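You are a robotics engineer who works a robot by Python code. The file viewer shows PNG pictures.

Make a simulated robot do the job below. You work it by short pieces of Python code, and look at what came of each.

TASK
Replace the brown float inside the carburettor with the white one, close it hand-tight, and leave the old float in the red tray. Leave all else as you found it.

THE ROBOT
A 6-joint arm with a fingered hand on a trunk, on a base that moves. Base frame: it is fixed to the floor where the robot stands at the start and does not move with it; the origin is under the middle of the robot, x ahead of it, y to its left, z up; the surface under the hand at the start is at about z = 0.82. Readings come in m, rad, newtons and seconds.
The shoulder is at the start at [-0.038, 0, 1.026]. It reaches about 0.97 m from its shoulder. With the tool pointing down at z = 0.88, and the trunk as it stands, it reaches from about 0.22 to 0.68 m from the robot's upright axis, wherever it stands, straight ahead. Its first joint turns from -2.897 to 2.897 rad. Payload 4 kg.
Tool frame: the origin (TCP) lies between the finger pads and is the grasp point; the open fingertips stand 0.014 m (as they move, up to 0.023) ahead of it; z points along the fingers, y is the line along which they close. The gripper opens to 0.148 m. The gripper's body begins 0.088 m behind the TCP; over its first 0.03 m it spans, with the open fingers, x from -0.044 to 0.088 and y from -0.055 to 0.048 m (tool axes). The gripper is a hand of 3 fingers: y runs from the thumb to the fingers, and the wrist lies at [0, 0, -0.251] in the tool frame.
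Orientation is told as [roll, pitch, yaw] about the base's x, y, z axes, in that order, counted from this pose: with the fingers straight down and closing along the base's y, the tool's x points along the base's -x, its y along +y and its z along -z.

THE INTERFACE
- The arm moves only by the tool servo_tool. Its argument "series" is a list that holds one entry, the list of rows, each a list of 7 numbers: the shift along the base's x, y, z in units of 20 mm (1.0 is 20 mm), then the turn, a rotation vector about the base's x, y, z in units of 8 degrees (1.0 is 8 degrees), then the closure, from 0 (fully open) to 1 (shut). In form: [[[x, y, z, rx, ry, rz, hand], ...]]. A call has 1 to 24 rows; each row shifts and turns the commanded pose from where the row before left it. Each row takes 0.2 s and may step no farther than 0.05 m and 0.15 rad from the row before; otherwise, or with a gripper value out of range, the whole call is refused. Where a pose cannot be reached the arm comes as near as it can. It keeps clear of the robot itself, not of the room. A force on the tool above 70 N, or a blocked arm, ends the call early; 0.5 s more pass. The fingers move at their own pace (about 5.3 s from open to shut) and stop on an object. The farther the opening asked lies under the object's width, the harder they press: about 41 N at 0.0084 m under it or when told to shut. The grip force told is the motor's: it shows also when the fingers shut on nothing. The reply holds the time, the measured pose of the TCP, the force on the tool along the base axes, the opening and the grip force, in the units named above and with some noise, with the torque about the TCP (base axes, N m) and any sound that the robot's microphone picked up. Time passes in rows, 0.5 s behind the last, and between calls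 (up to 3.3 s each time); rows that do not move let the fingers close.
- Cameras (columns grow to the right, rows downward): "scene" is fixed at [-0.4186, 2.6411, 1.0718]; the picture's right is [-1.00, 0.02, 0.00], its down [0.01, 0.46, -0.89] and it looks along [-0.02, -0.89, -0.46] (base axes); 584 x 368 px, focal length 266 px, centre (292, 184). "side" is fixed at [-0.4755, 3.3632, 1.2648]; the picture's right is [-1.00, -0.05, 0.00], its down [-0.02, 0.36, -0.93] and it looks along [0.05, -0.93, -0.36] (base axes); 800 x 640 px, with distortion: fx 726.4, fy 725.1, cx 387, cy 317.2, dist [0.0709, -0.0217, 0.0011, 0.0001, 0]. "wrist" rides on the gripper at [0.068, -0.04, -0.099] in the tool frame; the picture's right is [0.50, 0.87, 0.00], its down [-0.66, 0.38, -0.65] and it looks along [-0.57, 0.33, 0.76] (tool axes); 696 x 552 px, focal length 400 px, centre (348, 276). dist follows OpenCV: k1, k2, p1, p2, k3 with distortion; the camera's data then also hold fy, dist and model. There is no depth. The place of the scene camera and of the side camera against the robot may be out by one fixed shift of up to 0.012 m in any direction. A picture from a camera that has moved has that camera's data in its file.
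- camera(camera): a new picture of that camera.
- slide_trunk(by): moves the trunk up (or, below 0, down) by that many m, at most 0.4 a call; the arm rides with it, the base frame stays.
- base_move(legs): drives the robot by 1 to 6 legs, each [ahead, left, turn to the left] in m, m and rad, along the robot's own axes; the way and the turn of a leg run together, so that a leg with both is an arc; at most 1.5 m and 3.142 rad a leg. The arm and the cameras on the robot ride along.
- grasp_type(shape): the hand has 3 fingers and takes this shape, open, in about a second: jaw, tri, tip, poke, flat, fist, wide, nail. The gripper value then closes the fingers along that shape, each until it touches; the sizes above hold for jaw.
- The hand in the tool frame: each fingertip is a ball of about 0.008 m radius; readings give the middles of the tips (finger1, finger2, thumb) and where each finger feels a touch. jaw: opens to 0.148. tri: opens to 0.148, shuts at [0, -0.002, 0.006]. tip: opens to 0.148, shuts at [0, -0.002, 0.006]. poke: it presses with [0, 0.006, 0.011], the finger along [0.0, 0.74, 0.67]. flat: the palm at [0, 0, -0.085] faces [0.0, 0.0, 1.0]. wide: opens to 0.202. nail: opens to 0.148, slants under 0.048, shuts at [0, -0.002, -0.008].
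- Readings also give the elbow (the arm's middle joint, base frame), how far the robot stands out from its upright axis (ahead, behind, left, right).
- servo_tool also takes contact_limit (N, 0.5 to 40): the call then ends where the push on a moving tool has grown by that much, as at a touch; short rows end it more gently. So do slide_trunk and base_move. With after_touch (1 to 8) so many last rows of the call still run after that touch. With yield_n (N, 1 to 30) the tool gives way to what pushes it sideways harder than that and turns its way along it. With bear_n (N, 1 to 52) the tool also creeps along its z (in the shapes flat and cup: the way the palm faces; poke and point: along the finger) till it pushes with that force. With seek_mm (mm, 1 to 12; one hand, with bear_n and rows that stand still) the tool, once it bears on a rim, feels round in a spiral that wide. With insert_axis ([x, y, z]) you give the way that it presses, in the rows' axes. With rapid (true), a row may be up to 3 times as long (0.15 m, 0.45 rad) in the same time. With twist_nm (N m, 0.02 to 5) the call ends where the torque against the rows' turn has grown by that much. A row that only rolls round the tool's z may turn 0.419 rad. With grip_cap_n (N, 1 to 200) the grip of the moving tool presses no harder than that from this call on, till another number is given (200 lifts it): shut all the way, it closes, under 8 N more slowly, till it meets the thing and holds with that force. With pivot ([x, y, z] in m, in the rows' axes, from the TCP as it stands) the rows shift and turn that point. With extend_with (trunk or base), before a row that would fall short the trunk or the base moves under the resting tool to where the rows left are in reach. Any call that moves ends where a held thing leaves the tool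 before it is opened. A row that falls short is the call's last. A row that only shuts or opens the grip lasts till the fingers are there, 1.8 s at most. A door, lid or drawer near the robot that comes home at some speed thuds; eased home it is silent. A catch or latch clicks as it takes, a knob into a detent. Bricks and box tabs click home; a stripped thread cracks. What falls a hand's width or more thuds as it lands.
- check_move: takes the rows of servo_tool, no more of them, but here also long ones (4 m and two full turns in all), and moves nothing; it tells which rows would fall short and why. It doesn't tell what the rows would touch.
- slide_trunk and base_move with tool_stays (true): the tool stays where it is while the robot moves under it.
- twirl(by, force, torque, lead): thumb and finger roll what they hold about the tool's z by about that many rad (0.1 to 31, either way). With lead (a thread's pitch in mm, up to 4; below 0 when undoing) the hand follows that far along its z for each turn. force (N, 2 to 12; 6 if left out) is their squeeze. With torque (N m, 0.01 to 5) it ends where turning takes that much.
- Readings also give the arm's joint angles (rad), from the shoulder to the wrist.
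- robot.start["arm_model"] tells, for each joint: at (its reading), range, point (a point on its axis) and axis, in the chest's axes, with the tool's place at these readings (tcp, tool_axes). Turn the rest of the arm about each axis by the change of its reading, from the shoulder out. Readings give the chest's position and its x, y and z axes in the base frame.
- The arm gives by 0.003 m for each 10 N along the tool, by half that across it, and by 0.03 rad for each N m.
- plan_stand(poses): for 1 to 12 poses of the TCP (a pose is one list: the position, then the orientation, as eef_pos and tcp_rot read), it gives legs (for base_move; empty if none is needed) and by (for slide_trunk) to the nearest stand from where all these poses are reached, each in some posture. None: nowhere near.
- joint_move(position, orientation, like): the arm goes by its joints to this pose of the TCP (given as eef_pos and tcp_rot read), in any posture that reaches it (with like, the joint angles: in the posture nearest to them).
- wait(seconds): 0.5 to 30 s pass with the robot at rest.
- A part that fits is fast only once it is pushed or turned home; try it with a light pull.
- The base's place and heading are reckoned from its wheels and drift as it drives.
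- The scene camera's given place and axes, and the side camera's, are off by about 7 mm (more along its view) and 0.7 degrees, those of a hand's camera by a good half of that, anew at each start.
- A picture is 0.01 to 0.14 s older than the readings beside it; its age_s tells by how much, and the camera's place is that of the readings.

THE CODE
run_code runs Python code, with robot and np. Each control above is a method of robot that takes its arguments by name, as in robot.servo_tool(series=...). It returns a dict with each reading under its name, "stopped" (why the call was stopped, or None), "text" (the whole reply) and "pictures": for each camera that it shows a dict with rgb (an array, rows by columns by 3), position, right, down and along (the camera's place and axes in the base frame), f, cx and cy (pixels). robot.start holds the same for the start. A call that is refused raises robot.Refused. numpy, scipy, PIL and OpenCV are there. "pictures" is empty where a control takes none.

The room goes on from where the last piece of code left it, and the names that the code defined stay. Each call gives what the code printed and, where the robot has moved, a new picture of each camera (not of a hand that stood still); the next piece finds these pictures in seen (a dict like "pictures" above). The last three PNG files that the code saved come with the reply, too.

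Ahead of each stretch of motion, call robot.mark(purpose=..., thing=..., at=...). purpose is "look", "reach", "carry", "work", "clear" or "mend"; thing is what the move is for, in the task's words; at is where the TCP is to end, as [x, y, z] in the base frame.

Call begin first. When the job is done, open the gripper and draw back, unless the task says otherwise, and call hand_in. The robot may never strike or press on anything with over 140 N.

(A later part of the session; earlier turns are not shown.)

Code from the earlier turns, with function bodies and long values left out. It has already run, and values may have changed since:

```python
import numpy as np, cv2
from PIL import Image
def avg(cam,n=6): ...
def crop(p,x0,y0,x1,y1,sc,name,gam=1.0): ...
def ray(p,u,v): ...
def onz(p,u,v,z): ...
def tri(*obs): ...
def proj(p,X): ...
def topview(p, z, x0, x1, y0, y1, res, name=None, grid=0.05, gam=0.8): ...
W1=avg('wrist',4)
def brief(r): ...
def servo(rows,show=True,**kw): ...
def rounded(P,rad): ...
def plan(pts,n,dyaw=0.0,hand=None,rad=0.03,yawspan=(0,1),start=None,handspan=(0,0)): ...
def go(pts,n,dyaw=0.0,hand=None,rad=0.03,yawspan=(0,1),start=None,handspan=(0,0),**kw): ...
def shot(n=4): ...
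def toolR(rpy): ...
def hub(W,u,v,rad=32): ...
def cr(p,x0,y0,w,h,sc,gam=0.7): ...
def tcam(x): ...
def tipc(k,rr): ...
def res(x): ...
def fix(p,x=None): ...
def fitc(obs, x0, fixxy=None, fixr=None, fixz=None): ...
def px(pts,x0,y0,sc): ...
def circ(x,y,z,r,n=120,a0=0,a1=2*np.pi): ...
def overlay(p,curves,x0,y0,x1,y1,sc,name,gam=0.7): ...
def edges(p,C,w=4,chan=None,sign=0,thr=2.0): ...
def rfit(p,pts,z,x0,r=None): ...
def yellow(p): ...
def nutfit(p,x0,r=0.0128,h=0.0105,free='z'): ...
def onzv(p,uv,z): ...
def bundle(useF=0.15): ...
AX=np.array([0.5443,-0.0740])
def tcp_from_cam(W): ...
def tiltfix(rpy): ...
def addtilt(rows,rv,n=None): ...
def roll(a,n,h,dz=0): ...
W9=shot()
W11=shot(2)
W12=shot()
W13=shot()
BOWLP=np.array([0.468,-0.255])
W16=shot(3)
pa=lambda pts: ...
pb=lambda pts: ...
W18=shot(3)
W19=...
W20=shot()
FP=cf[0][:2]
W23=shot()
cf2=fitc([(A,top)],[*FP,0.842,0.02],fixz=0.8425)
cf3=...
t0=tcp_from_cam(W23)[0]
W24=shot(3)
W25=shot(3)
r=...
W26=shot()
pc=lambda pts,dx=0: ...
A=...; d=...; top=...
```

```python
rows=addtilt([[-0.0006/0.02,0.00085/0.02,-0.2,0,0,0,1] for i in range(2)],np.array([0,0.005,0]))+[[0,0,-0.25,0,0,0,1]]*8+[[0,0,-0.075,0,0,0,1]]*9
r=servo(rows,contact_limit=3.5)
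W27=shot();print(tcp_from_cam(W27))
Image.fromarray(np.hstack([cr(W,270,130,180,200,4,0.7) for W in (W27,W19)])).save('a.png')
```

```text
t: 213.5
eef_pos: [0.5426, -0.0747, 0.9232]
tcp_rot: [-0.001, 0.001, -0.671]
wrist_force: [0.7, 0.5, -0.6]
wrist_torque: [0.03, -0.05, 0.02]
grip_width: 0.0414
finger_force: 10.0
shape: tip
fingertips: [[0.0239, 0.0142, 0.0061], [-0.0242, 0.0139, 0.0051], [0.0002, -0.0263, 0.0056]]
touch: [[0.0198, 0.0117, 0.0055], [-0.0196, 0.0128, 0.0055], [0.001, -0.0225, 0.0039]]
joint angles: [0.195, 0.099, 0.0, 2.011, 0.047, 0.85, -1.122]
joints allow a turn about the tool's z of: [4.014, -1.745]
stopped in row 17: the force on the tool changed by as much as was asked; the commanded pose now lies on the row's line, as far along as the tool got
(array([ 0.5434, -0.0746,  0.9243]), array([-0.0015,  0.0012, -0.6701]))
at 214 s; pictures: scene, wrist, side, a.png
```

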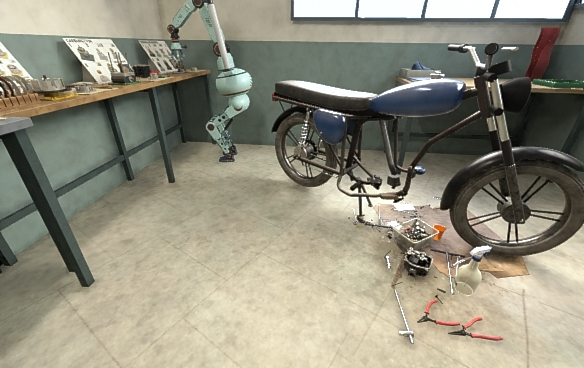

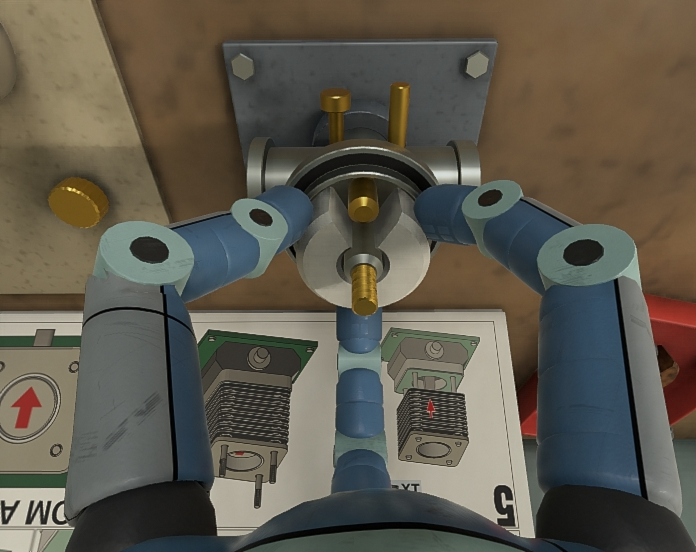

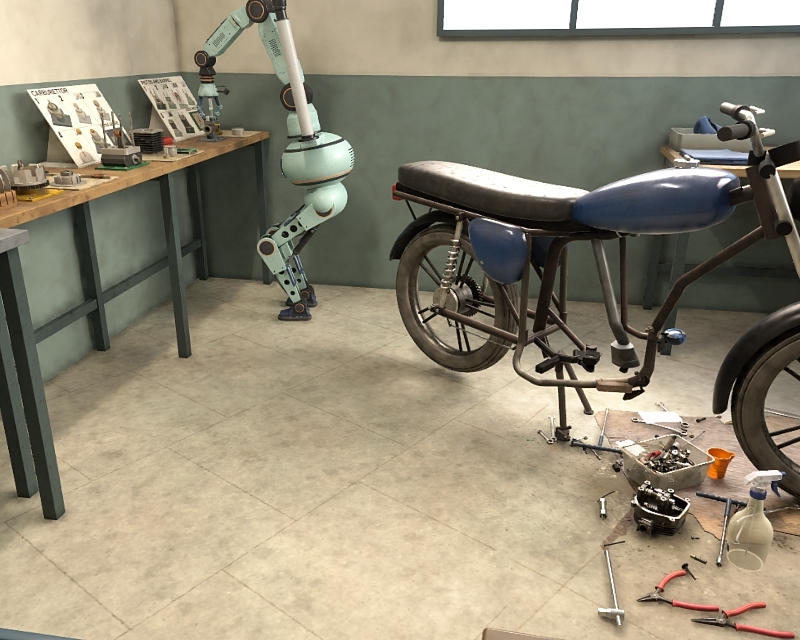

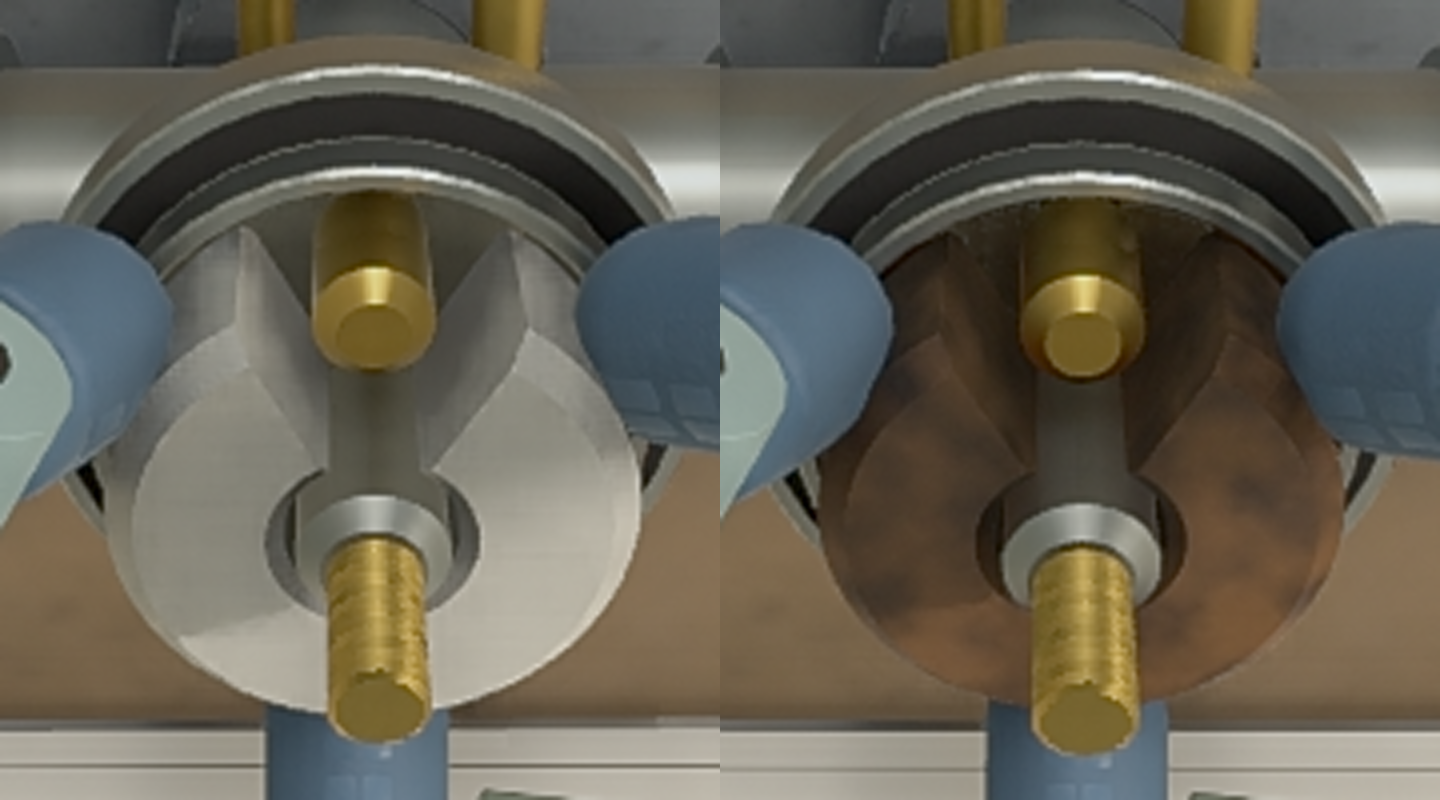

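```python
r=servo([[0,0,-0.075,0,0,0,1]],show=False);print(r['wrist_force'],r['eef_pos'])
robot.mark(purpose="clear",thing="white float",at=[0.5435,-0.0747,0.975])
r=servo([[0,0,0,0,0,0,0.55]])
W28=shot();print(tcp_from_cam(W28))
Image.fromarray(np.hstack([cr(W,270,130,180,200,4,0.7) for W in (W28,W18)])).save('a.png')
```

```text
[2.3, -0.6, 1.8] [0.5424, -0.0748, 0.923]
t: 215.1
eef_pos: [0.5424, -0.0748, 0.923]
tcp_rot: [-0.003, 0.001, -0.671]
wrist_force: [-0.2, -0.3, 0.7]
mean force: [0.71, -0.27, 0.98]
wrist_torque: [0.0, -0.04, -0.01]
grip_width: 0.0673
finger_force: 0.0
shape: tip
fingertips: [[0.0356, 0.0195, 0.006], [-0.0356, 0.0211, 0.006], [0.0002, -0.0418, 0.0058]]
joint angles: [0.195, 0.099, 0.0, 2.014, 0.047, 0.846, -1.122]
joints allow a turn about the tool's z of: [4.014, -1.745]
(array([ 0.543 , -0.0739,  0.9235]), array([-0.0011,  0.0011, -0.6687]))
at 215 s; pictures: scene, wrist, side, a.png
```

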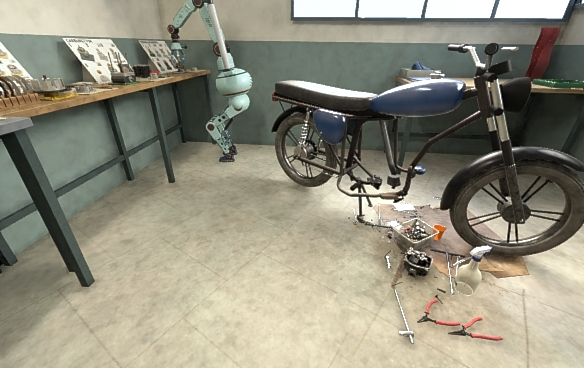

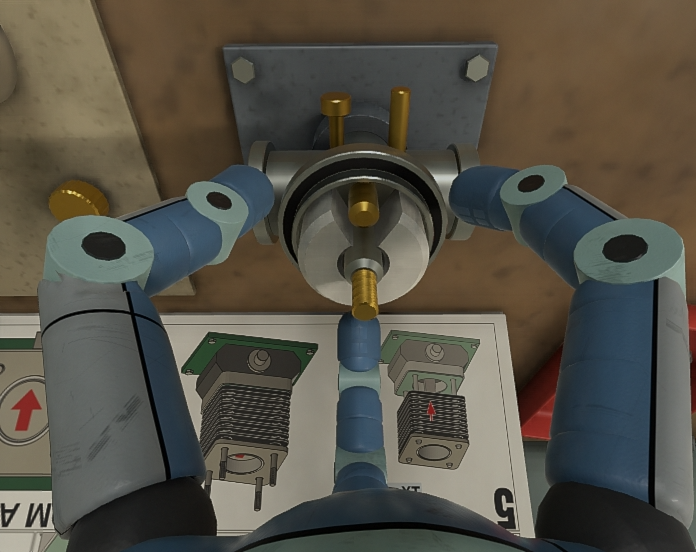

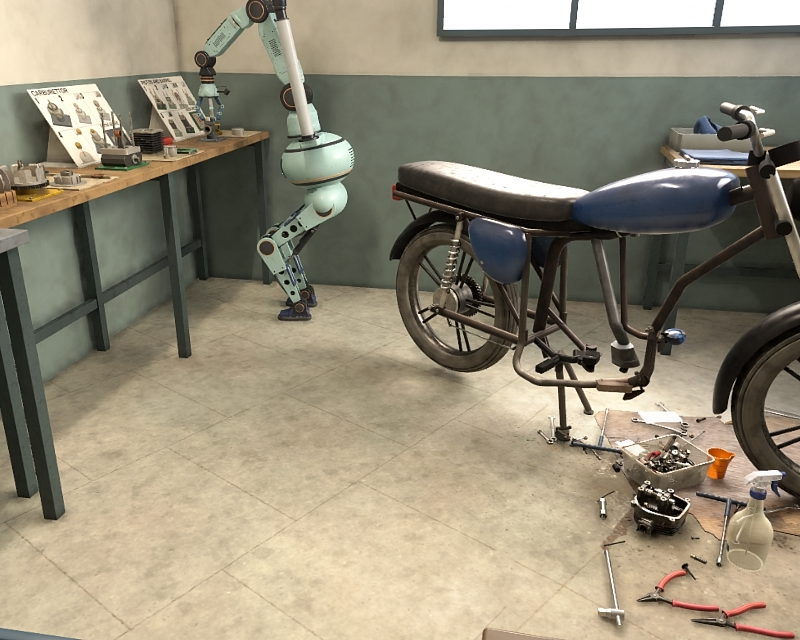

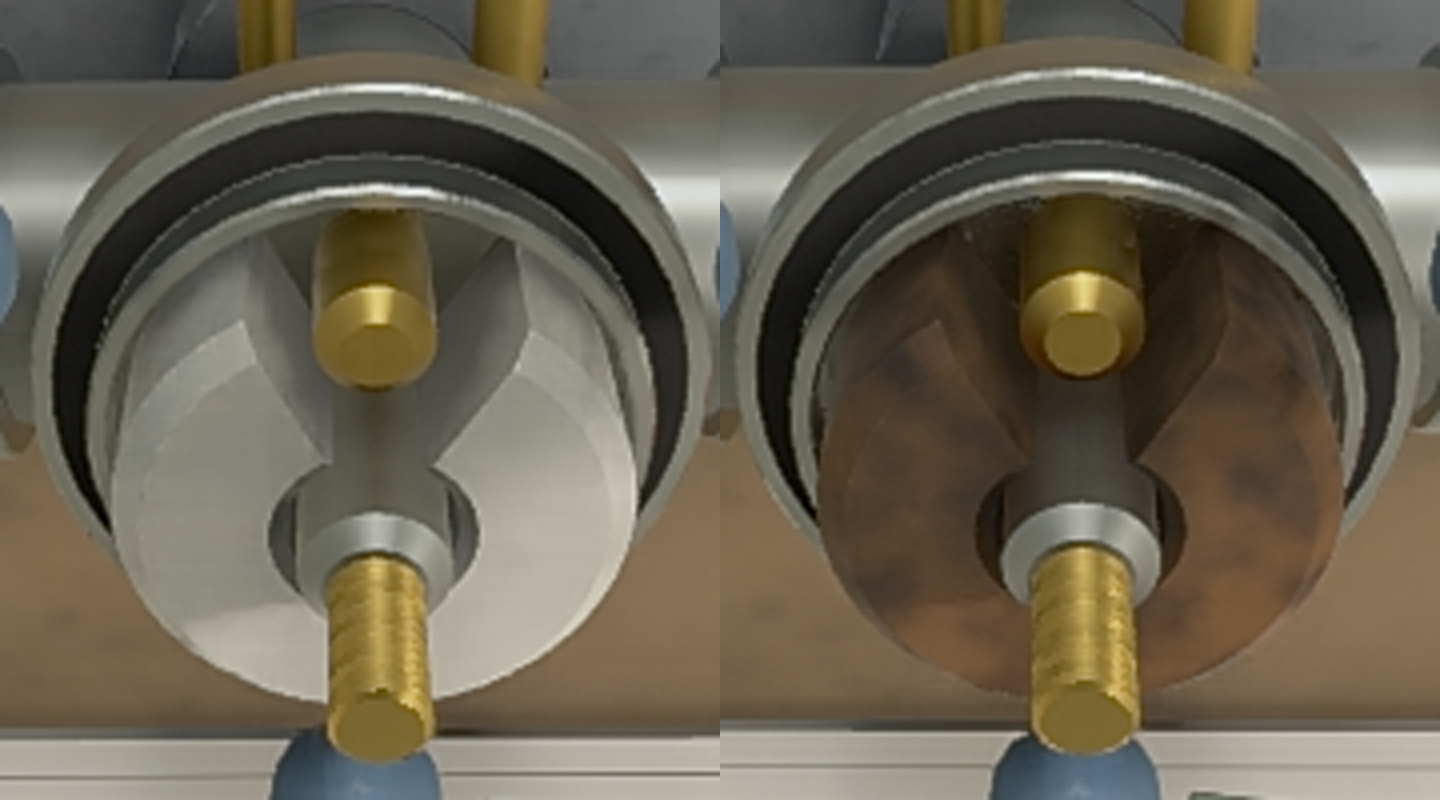

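```python
def bowlfit(W,g,ztop,it=2,w=4):
    p=fix(W);g=np.array(g,float)
    for i in range(it):
        d=p['position'][:2]-g;a=np.arctan2(d[1],d[0])
        e=edges(p,circ(*g,ztop,0.026,40,a-1.3,a+1.3),w);e2=edges(p,circ(*g,ztop,0.026,14,a+np.pi-0.45,a+np.pi+0.45),w)
        e=np.vstack([q for q in (e,e2) if len(q)])
        c=rfit(p,e,ztop,[*g,0.026]);g=c[0][:2];w=3
    return c,e
hole=onz(fix(W16),367.5,283.5,0.853);print(hole)
cb,e=bowlfit(W16,hole[:2],0.853);print(cb,tcp_from_cam(W16)[0],W16['r']['eef_pos'])
BP=cb[0][:2]-tcp_from_cam(W16)[0][:2]+np.array([0.4677,-0.2553]);print(BP)
assert np.linalg.norm(BP-BOWLP)<0.005
robot.mark(purpose="reach",thing="float bowl",at=[BP[0],BP[1],0.844])
r=go([[0.5428,-0.0745,0.995],[BP[0],BP[1],0.97],[BP[0],BP[1],0.8445]],21,hand=0.46,rad=0.04,start=[0.5428,-0.0745,0.923],handspan=(0.4,0.6))
W29=shot();print(tcp_from_cam(W29));print(bowlfit(W29,BP,0.853)[0])
overlay(fix(W29),[circ(*BP,0.853,0.026)],240,130,490,370,4,'a.png');
```

```text
[ 0.4671 -0.2528  0.853 ]
(array([ 0.4679, -0.2526,  0.0258]), 0.04, 54) [ 0.4683 -0.2544  0.842 ] [0.4671, -0.2561, 0.8434]
[ 0.4673 -0.2535]
t: 219.7
eef_pos: [0.4677, -0.2533, 0.8433]
tcp_rot: [-0.003, 0.003, -0.671]
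wrist_force: [0.2, -0.1, -0.8]
wrist_torque: [-0.01, 0.01, 0.03]
grip_width: 0.0788
finger_force: 0.0
shape: tip
fingertips: [[0.0409, 0.0242, 0.0063], [-0.0409, 0.0241, 0.0055], [0.0, -0.0471, 0.0064]]
joint angles: [0.665, 0.283, 0.0, 2.075, 0.188, 0.648, -1.707]
joints allow a turn about the tool's z of: [4.712, -1.222]
(array([ 0.4683, -0.2538,  0.8442]), array([-0.0025, -0.0002, -0.6683]))
(array([ 0.4695, -0.2532,  0.0262]), 0.05, 52)
at 220 s; pictures: scene, wrist, side, a.png
```

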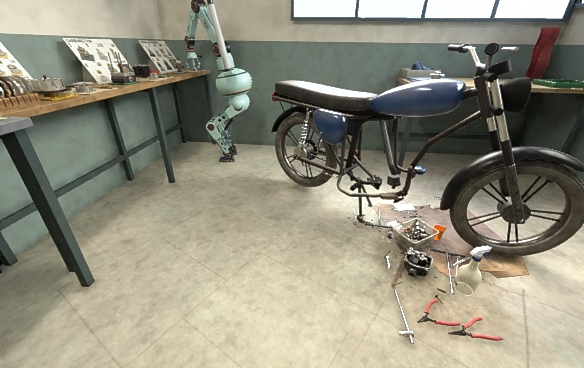

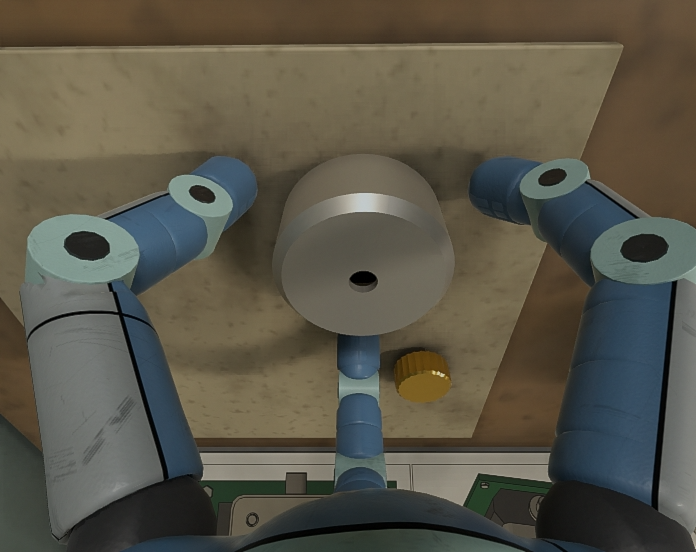

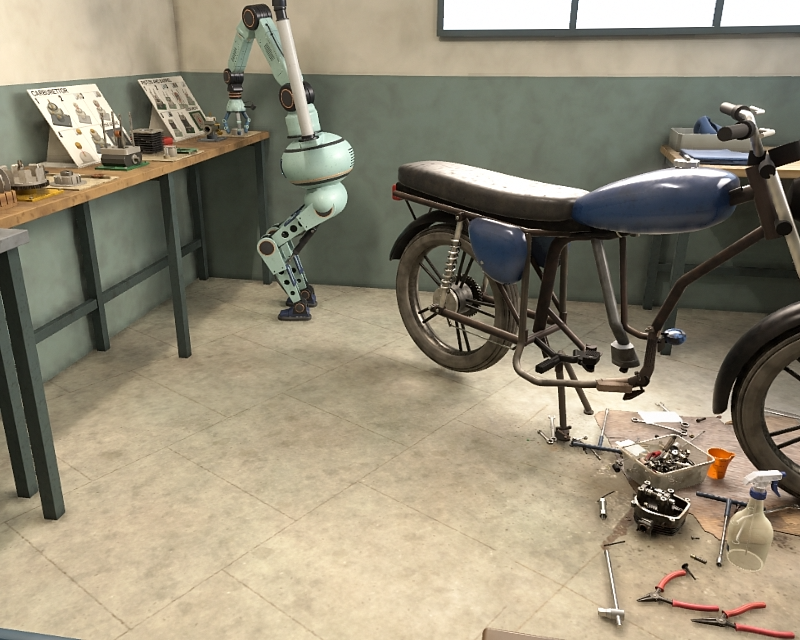

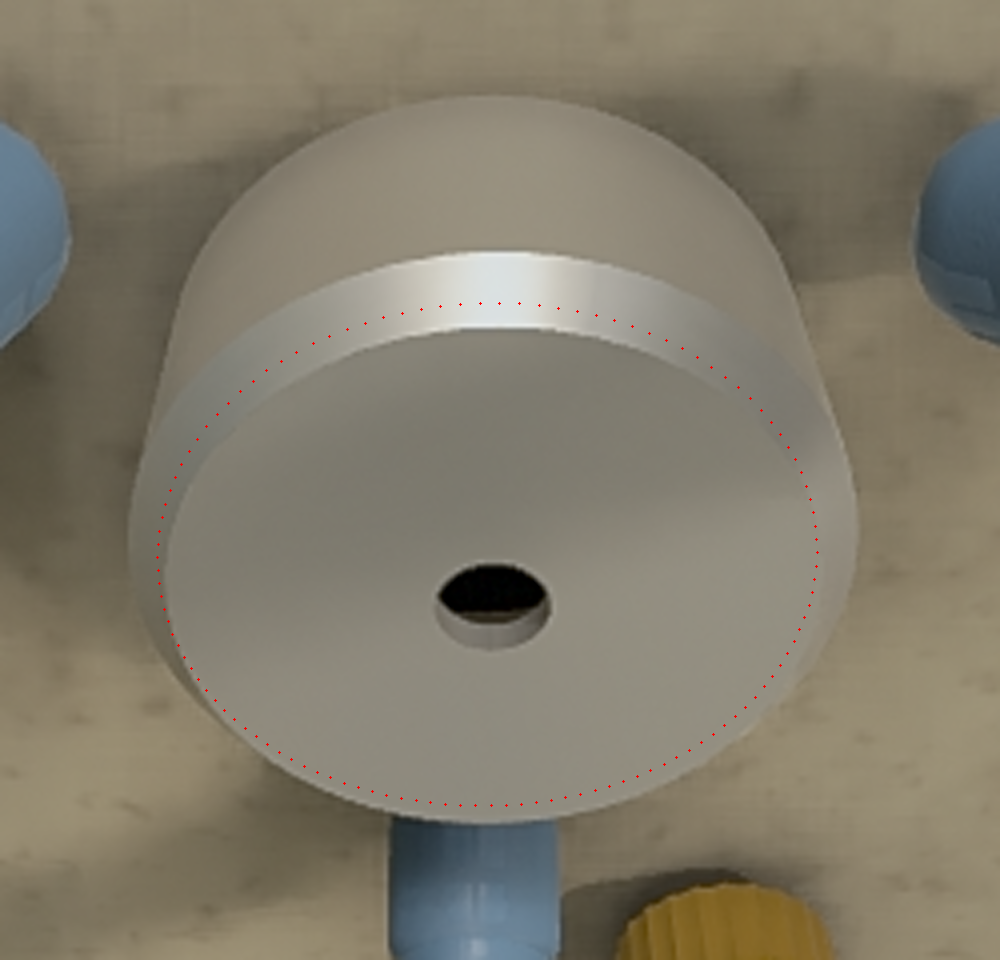

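```python
r=servo([[0,0,0,0,0,0,1]]*2,grip_cap_n=14,show=False);print(r['grip_width'],r['finger_force'],r['fingertips'])
W30=shot(3)
robot.mark(purpose="carry",thing="float bowl (back onto the carburettor)",at=[0.5438,-0.0748,0.923])
if r['finger_force']>5:
    r=go([[BP[0],BP[1],0.93],[0.50,-0.17,1.0],[0.5438,-0.0748,1.0],[0.5438,-0.0748,0.952]],21,rad=0.035,start=[0.4677,-0.2535,0.844])
W31=shot();print(tcp_from_cam(W31))
Image.fromarray(np.hstack([cr(W,260,90,210,260,3.5,0.7) for W in (W31,W13)])).save('a.png')
```

```text
0.0543 13.5 [[0.031, 0.0174, 0.0044], [-0.0302, 0.0184, 0.0056], [0.0004, -0.0334, 0.0065]]
t: 226.0
eef_pos: [0.5427, -0.0757, 0.9517]
tcp_rot: [-0.003, 0.003, -0.671]
wrist_force: [0.1, 0.2, -1.0]
wrist_torque: [-0.02, 0.01, -0.01]
grip_width: 0.0543
finger_force: 13.7
shape: tip
fingertips: [[0.031, 0.0174, 0.0044], [-0.0302, 0.0184, 0.0056], [0.0004, -0.0334, 0.0065]]
touch: [[0.0266, 0.0141, 0.0053], [-0.0249, 0.016, 0.0062], [0.0, -0.0277, 0.0047]]
joint angles: [0.197, 0.059, 0.0, 1.974, 0.044, 0.929, -1.121]
joints allow a turn about the tool's z of: [4.014, -1.745]
(array([ 0.5439, -0.0754,  0.9511]), array([-0.0035,  0.0033, -0.6698]))
at 226 s; pictures: scene, wrist, side, a.png
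```

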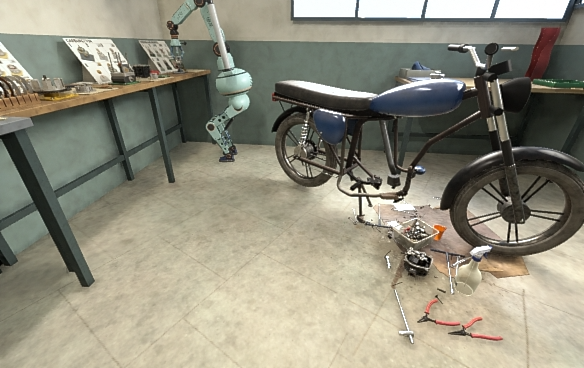

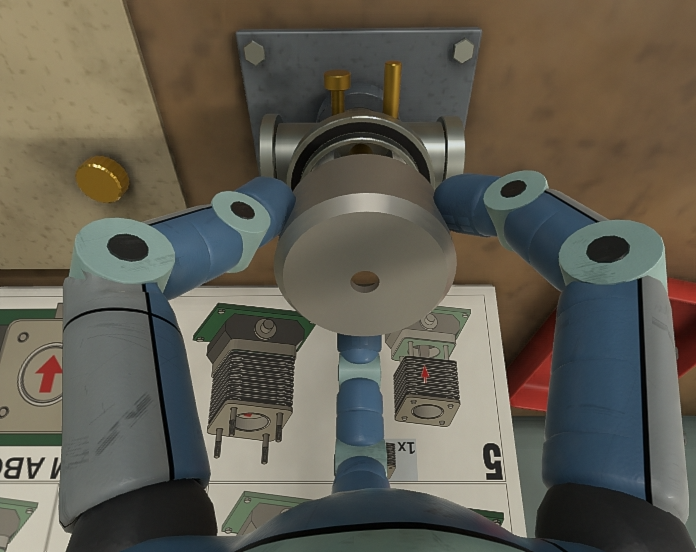

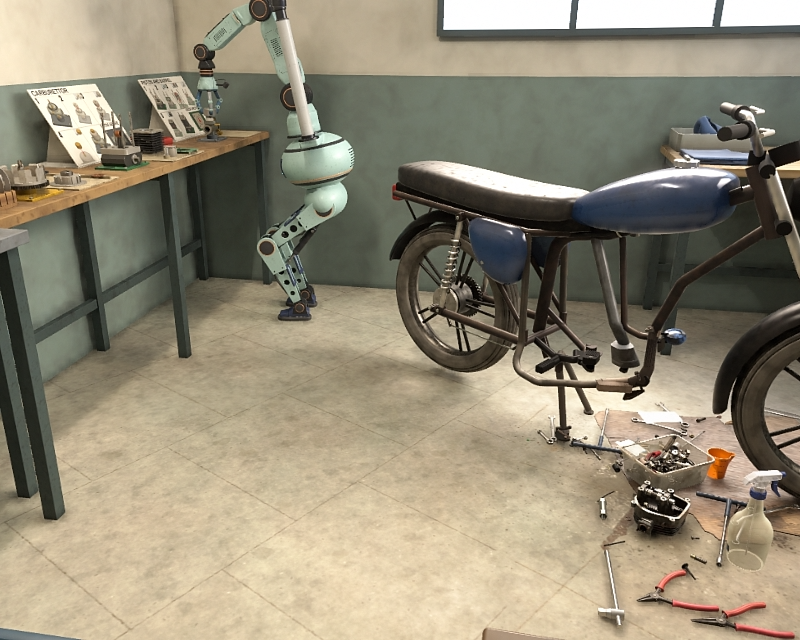

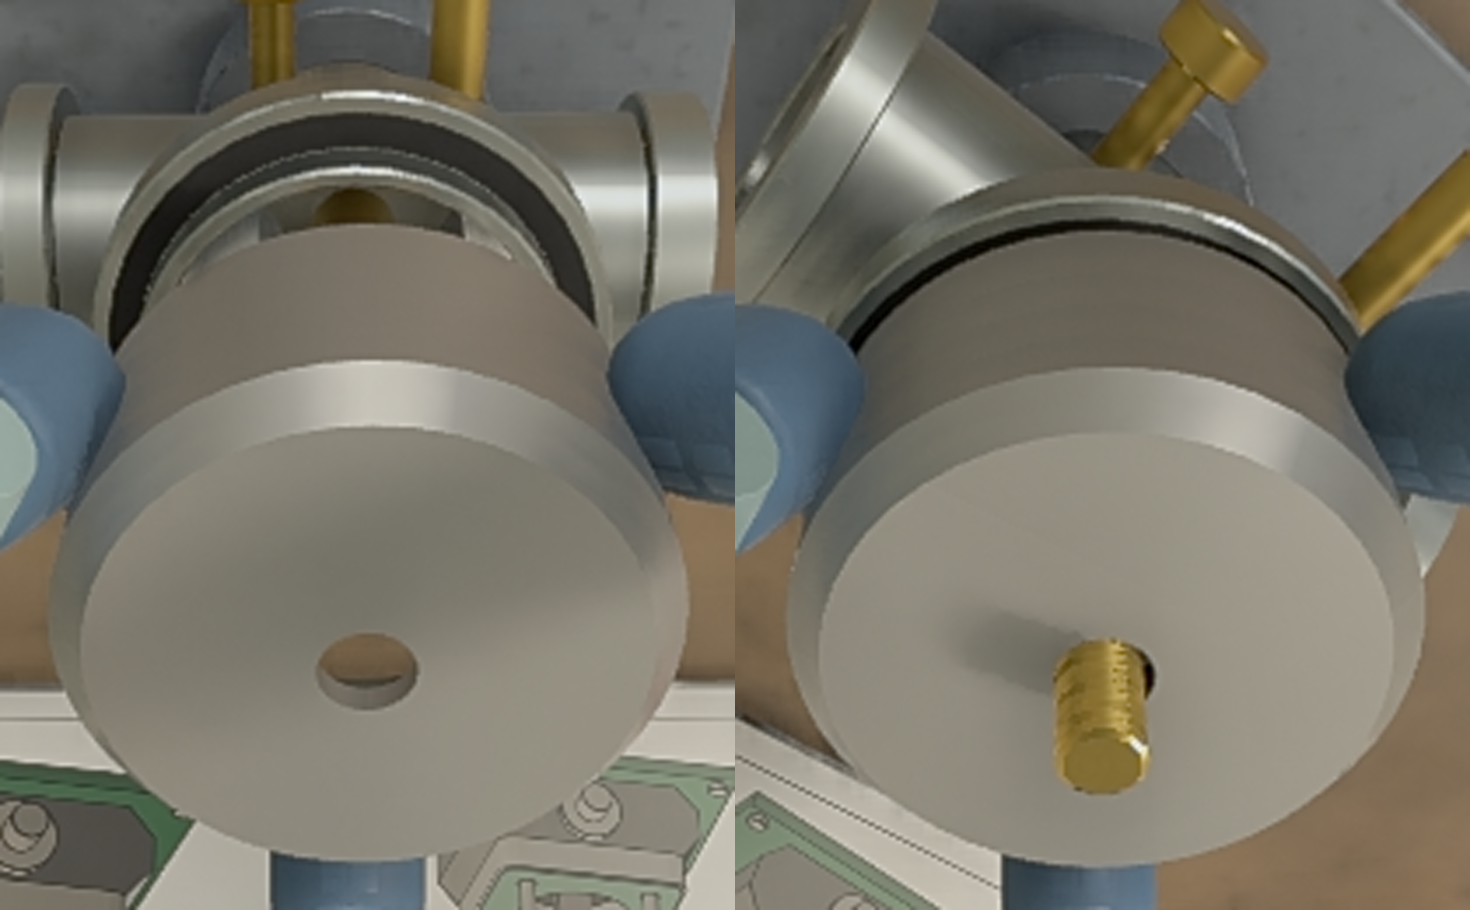

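```python
def gasketfit(W,g=AX,span=1.4):
    A=fix(W);g=np.array(g,float)
    for i in range(2):
        d=A['position'][:2]-g;a=np.arctan2(d[1],d[0])
        e=edges(A,circ(*g,0.9036,0.0296,60,a-span,a+span),3.5,sign=1);cg=rfit(A,e,0.9036,[*g,0.0296],r=0.0296);g=cg[0][:2]
    return cg,fitc([(A,e)],[*g,0.9036,0.0296],fixr=0.0296)
print('gasket',gasketfit(W31))
for W,z in ((W31,0.961),(W13,0.9326),(W12,0.9326)):
    g=onz(fix(W),365,282,z)[:2];c,e=bowlfit(W,g,z);print(c,fitc([(fix(W),e)],[*g,z,0.026],fixr=0.026),tcp_from_cam(W)[0])
for W,sp in ((W28,(270+381/4,130+728/4)),(W27,(270+380/4,130+711/4)),(W18,(270+(1085-720)/4,130+722/4))):
    print('ref',gasketfit(W),onz(fix(W),*sp,0.9448))
```

```text
gasket ((array([ 0.5438, -0.0744,  0.0296]), 0.03, 58), (array([ 0.544 , -0.0744,  0.9032,  0.0296]), 0.051))
(array([ 0.5444, -0.0742,  0.026 ]), 0.04, 52) (array([ 0.5443, -0.0742,  0.9611,  0.026 ]), 0.072) [ 0.5439 -0.0754  0.9511]
(array([ 0.5455, -0.0726,  0.0262]), 0.03, 54) (array([ 0.5448, -0.0731,  0.9336,  0.026 ]), 0.135) [ 0.5449 -0.0747  0.9233]
(array([ 0.5451, -0.0734,  0.0262]), 0.04, 53) (array([ 0.5445, -0.0738,  0.9334,  0.026 ]), 0.186) [ 0.545  -0.0744  0.9234]
ref ((array([ 0.5446, -0.0731,  0.0296]), 0.07, 60), (array([ 0.5443, -0.073 ,  0.9043,  0.0296]), 0.055)) [ 0.5451 -0.0732  0.9448]
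ref ((array([ 0.5439, -0.0737,  0.0296]), 0.02, 44), (array([ 0.544 , -0.0737,  0.9033,  0.0296]), 0.161)) [ 0.5445 -0.0738  0.9448]
ref ((array([ 0.5444, -0.0736,  0.0296]), 0.01, 60), (array([ 0.5442, -0.0736,  0.9041,  0.0296]), 0.037)) [ 0.545  -0.0737  0.9448]
at 226 s; pictures: none, as the robot has not moved
```

```python
r=servo([[0,-0.005,-0.2,0,0,0,1]]*2+[[0,0,-0.1,0,0,0,1]]*12,contact_limit=4)
W32=shot();print(tcp_from_cam(W32))
Image.fromarray(np.hstack([cr(W,260,90,210,260,3.5,0.7) for W in (W32,W13)])).save('a.png')
```

```text
t: 229.6
eef_pos: [0.5435, -0.0757, 0.9225]
tcp_rot: [-0.003, 0.001, -0.671]
wrist_force: [0.6, -0.2, 1.1]
wrist_torque: [-0.01, 0.04, -0.02]
grip_width: 0.0543
finger_force: 13.8
shape: tip
fingertips: [[0.0313, 0.0181, 0.005], [-0.0302, 0.0184, 0.0056], [-0.0005, -0.0339, 0.0051]]
touch: [[0.0257, 0.015, 0.0046], [-0.0246, 0.0159, 0.0061], [0.0007, -0.0287, 0.0049]]
joint angles: [0.195, 0.103, 0.0, 2.011, 0.045, 0.846, -1.122]
joints allow a turn about the tool's z of: [4.014, -1.745]
stopped in row 14: the force on the tool changed by as much as was asked; the commanded pose now lies on the row's line, as far along as the tool got
(array([ 0.5438, -0.0761,  0.9221]), array([-0.0025,  0.0006, -0.671 ]))
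at 230 s; pictures: scene, wrist, side, a.png
```

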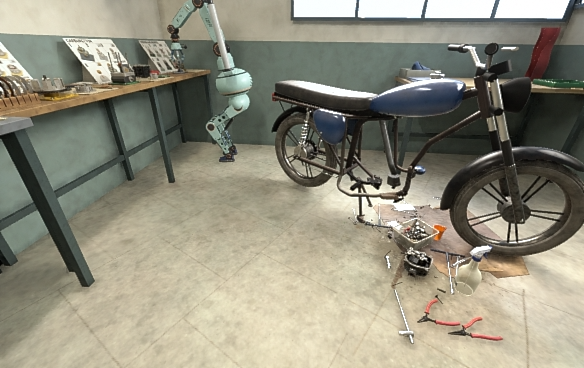

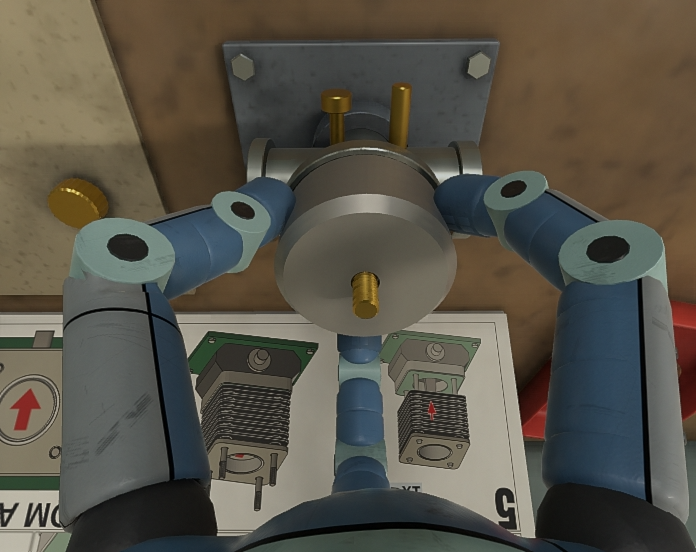

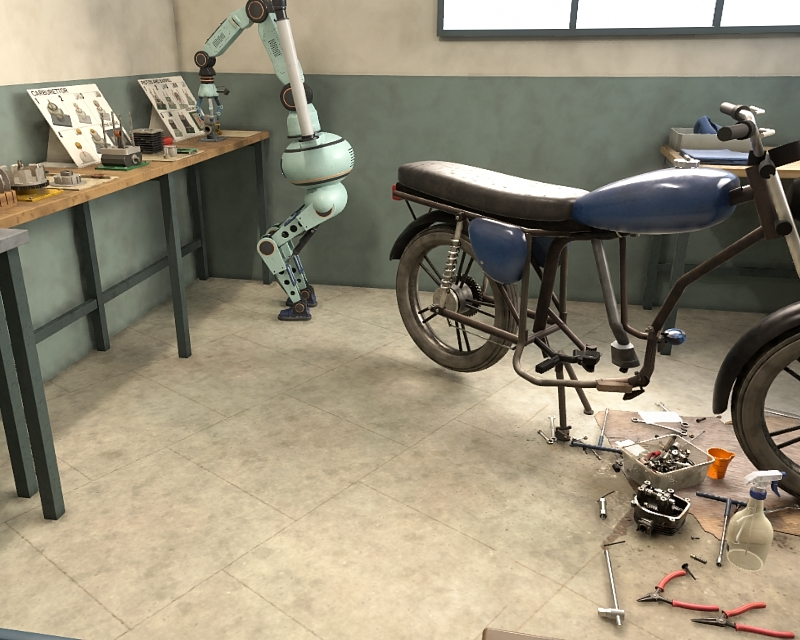

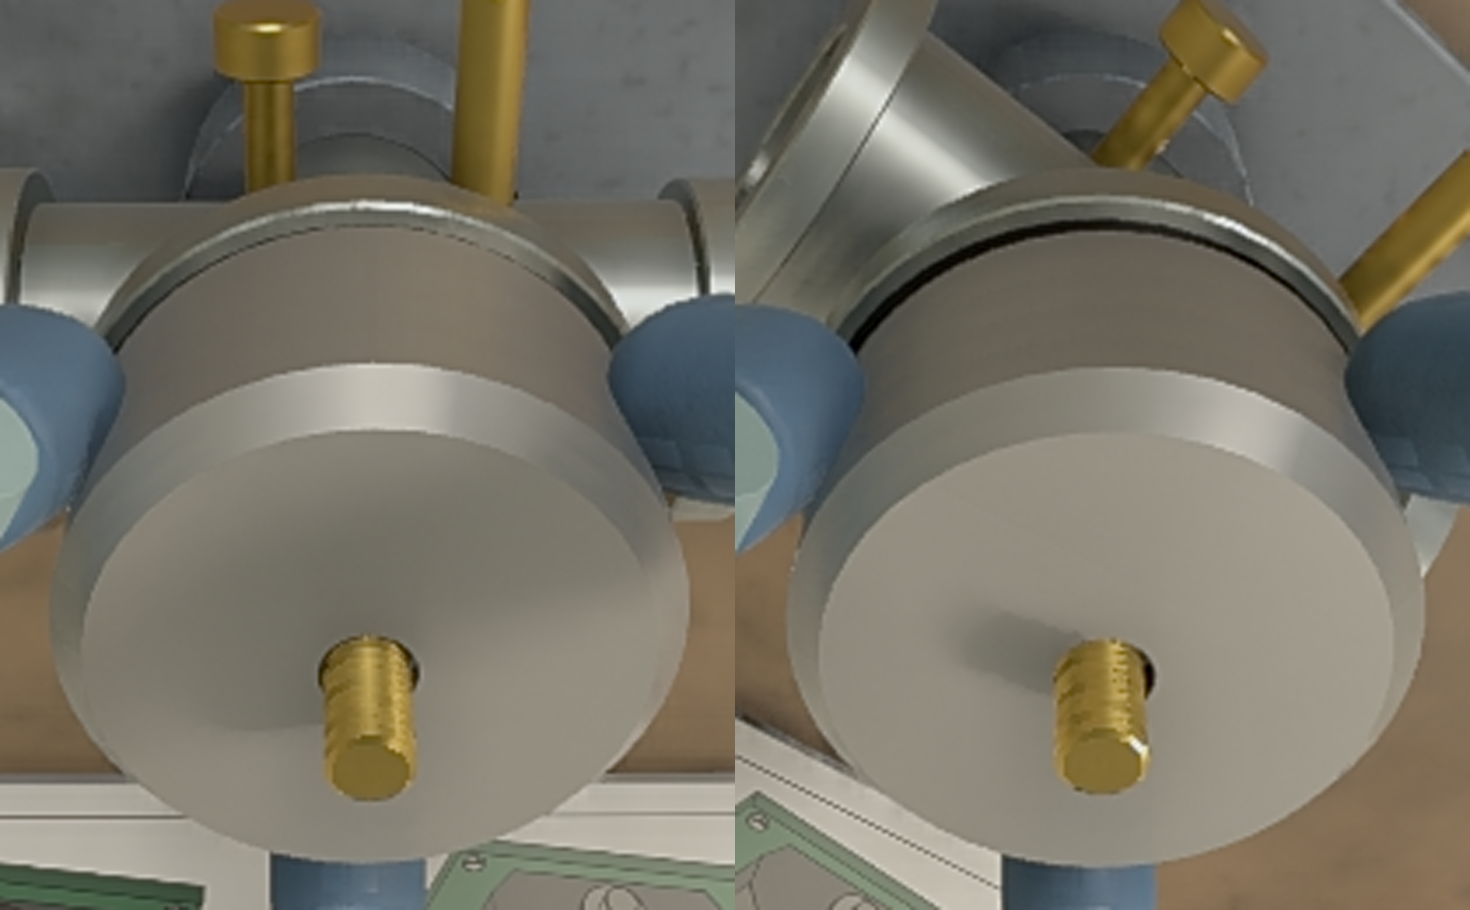

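```python
robot.mark(purpose="clear",thing="float bowl",at=[0.5436,-0.0758,0.975])
r=servo([[0,0,0,0,0,0,0.5]],show=False);print(r['grip_width'])
W33=shot(3)
for W in (W11,W31,W32,W20): print(nutfit(fix(W),np.r_[0.554,-0.233,0.8385],free='xy'))
NP=np.array([0.5535,-0.2330])
robot.mark(purpose="reach",thing="brass nut",at=[NP[0],NP[1],0.8395])
rows=plan([[0.5436,-0.0758,0.995],[NP[0],NP[1],0.97],[NP[0],NP[1],0.8405]],21,dyaw=0.671,hand=0.7,rad=0.04,start=[0.5436,-0.0758,0.9223],handspan=(0.35,0.6),yawspan=(0.25,0.8))
rows=rows[:6]+addtilt(rows[6:],tiltfix([-0.0027,0.001,-0.671]),6)
r=servo(rows)
W34=shot();print(tcp_from_cam(W34),nutfit(fix(W34),np.r_[NP,0.8385],free='xy'))
Image.fromarray(np.hstack([cr(W,260,130,210,220,3.5,0.7) for W in (W33,W34)])).save('a.png')
```

```text
0.0741
(array([ 0.5525, -0.2328,  0.8385]), 2.02, 1.03)
(array([ 0.5517, -0.2324,  0.8385]), 0.88, 0.39)
(array([ 0.5511, -0.2331,  0.8385]), 0.29, 1.39)
(array([ 0.5517, -0.2346,  0.8385]), 1.18, 0.51)
t: 235.1
eef_pos: [0.5537, -0.2328, 0.84]
tcp_rot: [-0.003, 0.001, 0.003]
wrist_force: [0.1, -1.1, 1.8]
wrist_torque: [0.02, -0.04, 0.01]
grip_width: 0.044
finger_force: 0.0
shape: tip
fingertips: [[0.0256, 0.015, 0.0058], [-0.0257, 0.0149, 0.006], [0.0003, -0.0302, 0.0061]]
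touch: [-, [-0.0258, 0.0137, 0.0156], -]
joint angles: [0.517, 0.391, 0.0, 1.859, 0.136, 0.731, -2.182]
joints allow a turn about the tool's z of: [5.061, -0.698]
(array([ 0.5538, -0.2326,  0.8417]), array([-0.0015,  0.0012,  0.001 ])) (array([ 0.552 , -0.2337,  0.8385]), 1.94, 0.99)
at 235 s; pictures: scene, wrist, side, a.png
```

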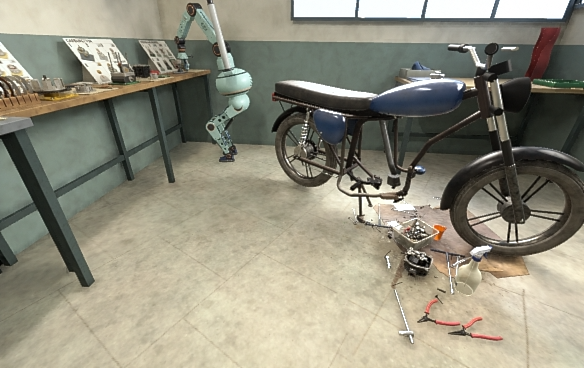

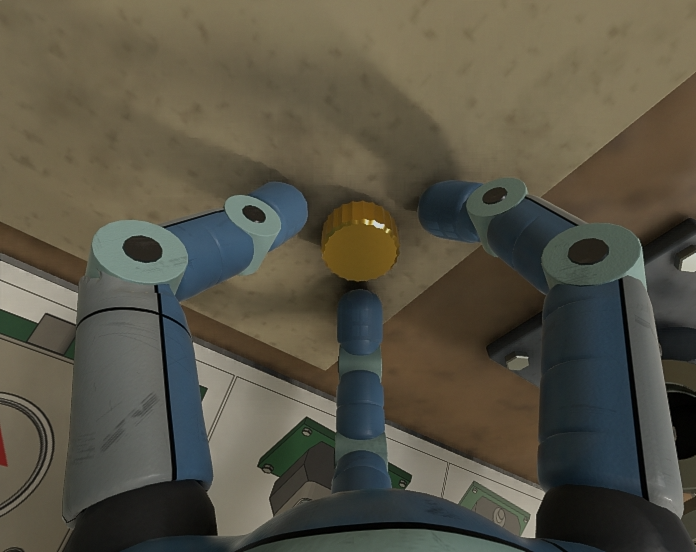

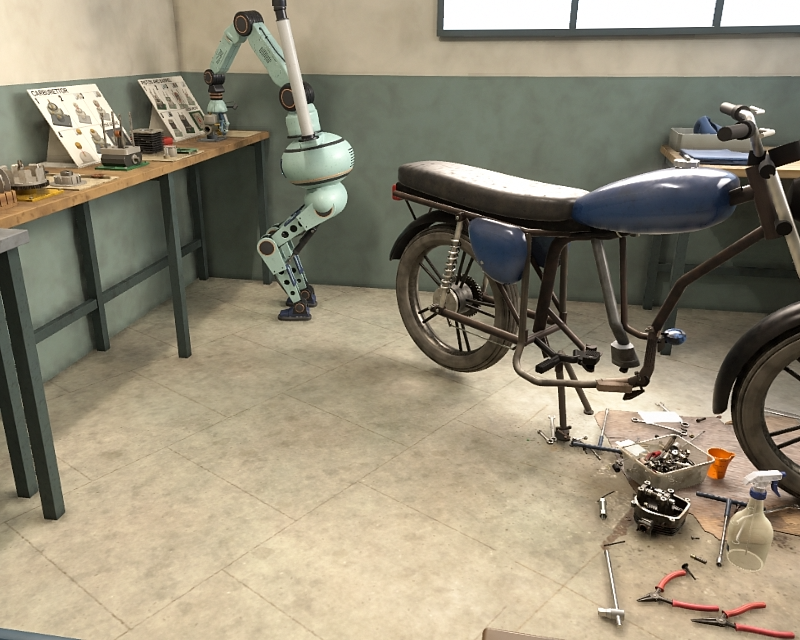

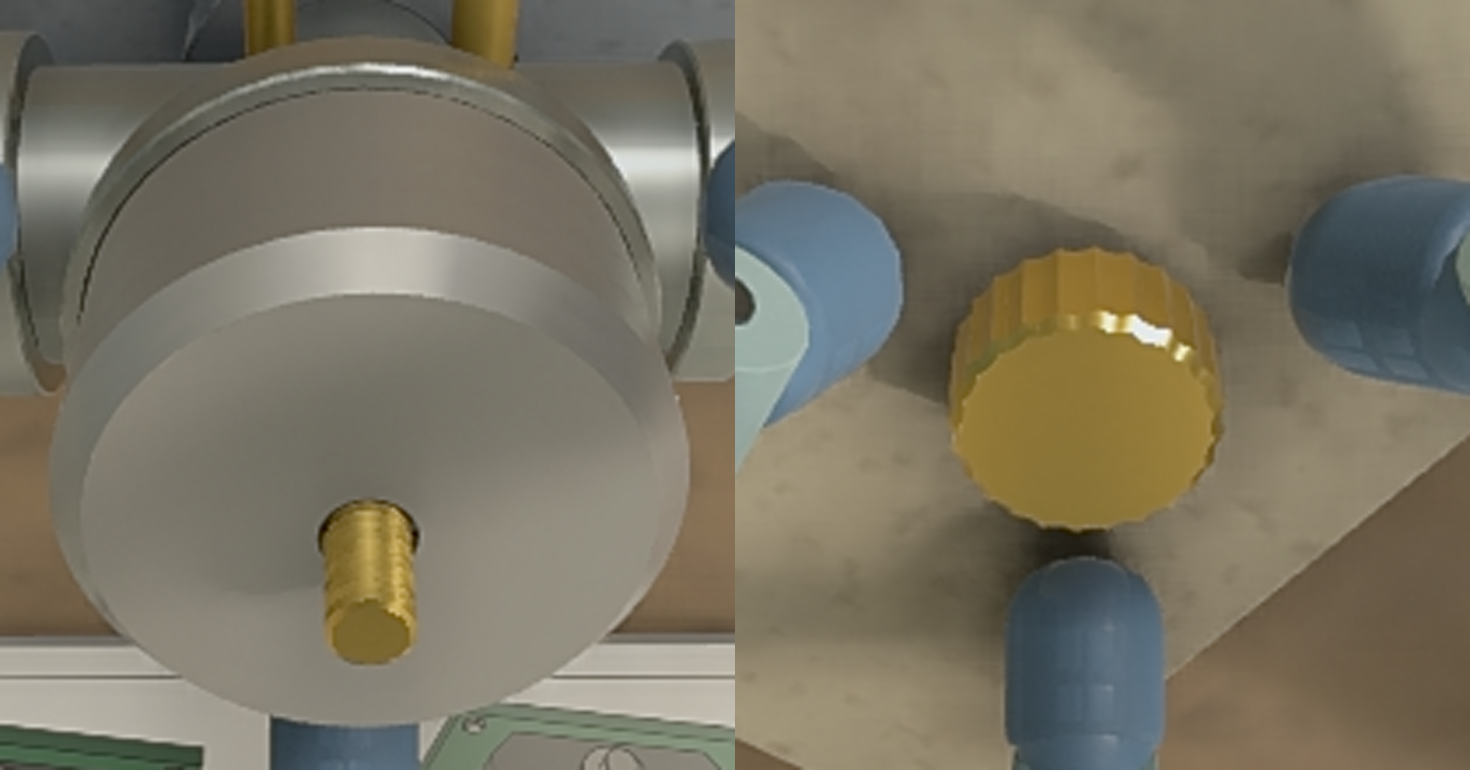

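```python
r=servo([[-0.02,-0.02,0.03,0,0,0,1],[0,0,0,0,0,0,1],[0,0,0,0,0,0,1],[0,0,0,0,0,0,1]],grip_cap_n=14)
W35=shot(3)
robot.mark(purpose="carry",thing="brass nut (onto the stud)",at=[0.5438,-0.0745,0.955])
if r['finger_force']>5 and r['grip_width']>0.018:
    r=go([[0.5533,-0.233,0.92],[0.548,-0.15,0.992],[0.5436,-0.0745,0.992],[0.5436,-0.0745,0.977]],18,dyaw=1.05,rad=0.035,start=[0.5533,-0.233,0.8413],yawspan=(0.2,0.85))
W36=shot();print(tcp_from_cam(W36))
Image.fromarray(np.hstack([cr(W,280,110,160,190,4.5,0.7) for W in (W36,W9)])).save('a.png')
```

```text
t: 237.0
eef_pos: [0.5522, -0.2319, 0.8406]
tcp_rot: [-0.003, 0.001, 0.003]
wrist_force: [-0.3, -0.4, -0.1]
mean force: [-0.02, -0.21, 0.14]
wrist_torque: [0.02, 0.0, 0.0]
grip_width: 0.0202
finger_force: 9.6
shape: tip
fingertips: [[0.0164, 0.0086, 0.006], [-0.0153, 0.0081, 0.0065], [-0.0004, -0.018, 0.0055]]
touch: [[0.0123, 0.0069, 0.006], [-0.0097, 0.0064, 0.0056], [0.0004, -0.0126, 0.0056]]
joint angles: [0.52, 0.391, 0.0, 1.862, 0.136, 0.731, -2.183]
joints allow a turn about the tool's z of: [5.061, -0.698]
t: 240.9
eef_pos: [0.5437, -0.0742, 0.9766]
tcp_rot: [0.004, 0.001, 1.049]
wrist_force: [1.1, 0.1, 0.3]
wrist_torque: [-0.03, 0.0, -0.04]
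grip_width: 0.0204
finger_force: 9.8
shape: tip
fingertips: [[0.0164, 0.0086, 0.006], [-0.0146, 0.0094, 0.0058], [-0.0004, -0.018, 0.0055]]
touch: [[0.0122, 0.0067, 0.0062], [-0.0099, 0.0058, 0.0064], [-0.0001, -0.0129, 0.0051]]
joint angles: [0.199, 0.028, 0.0, 1.939, 0.04, 0.997, -2.836]
joints allow a turn about the tool's z of: [5.76, -0.175]
(array([ 0.544 , -0.0754,  0.977 ]), array([0.0036, 0.0037, 1.0486]))
at 241 s; pictures: scene, wrist, side, a.png
```

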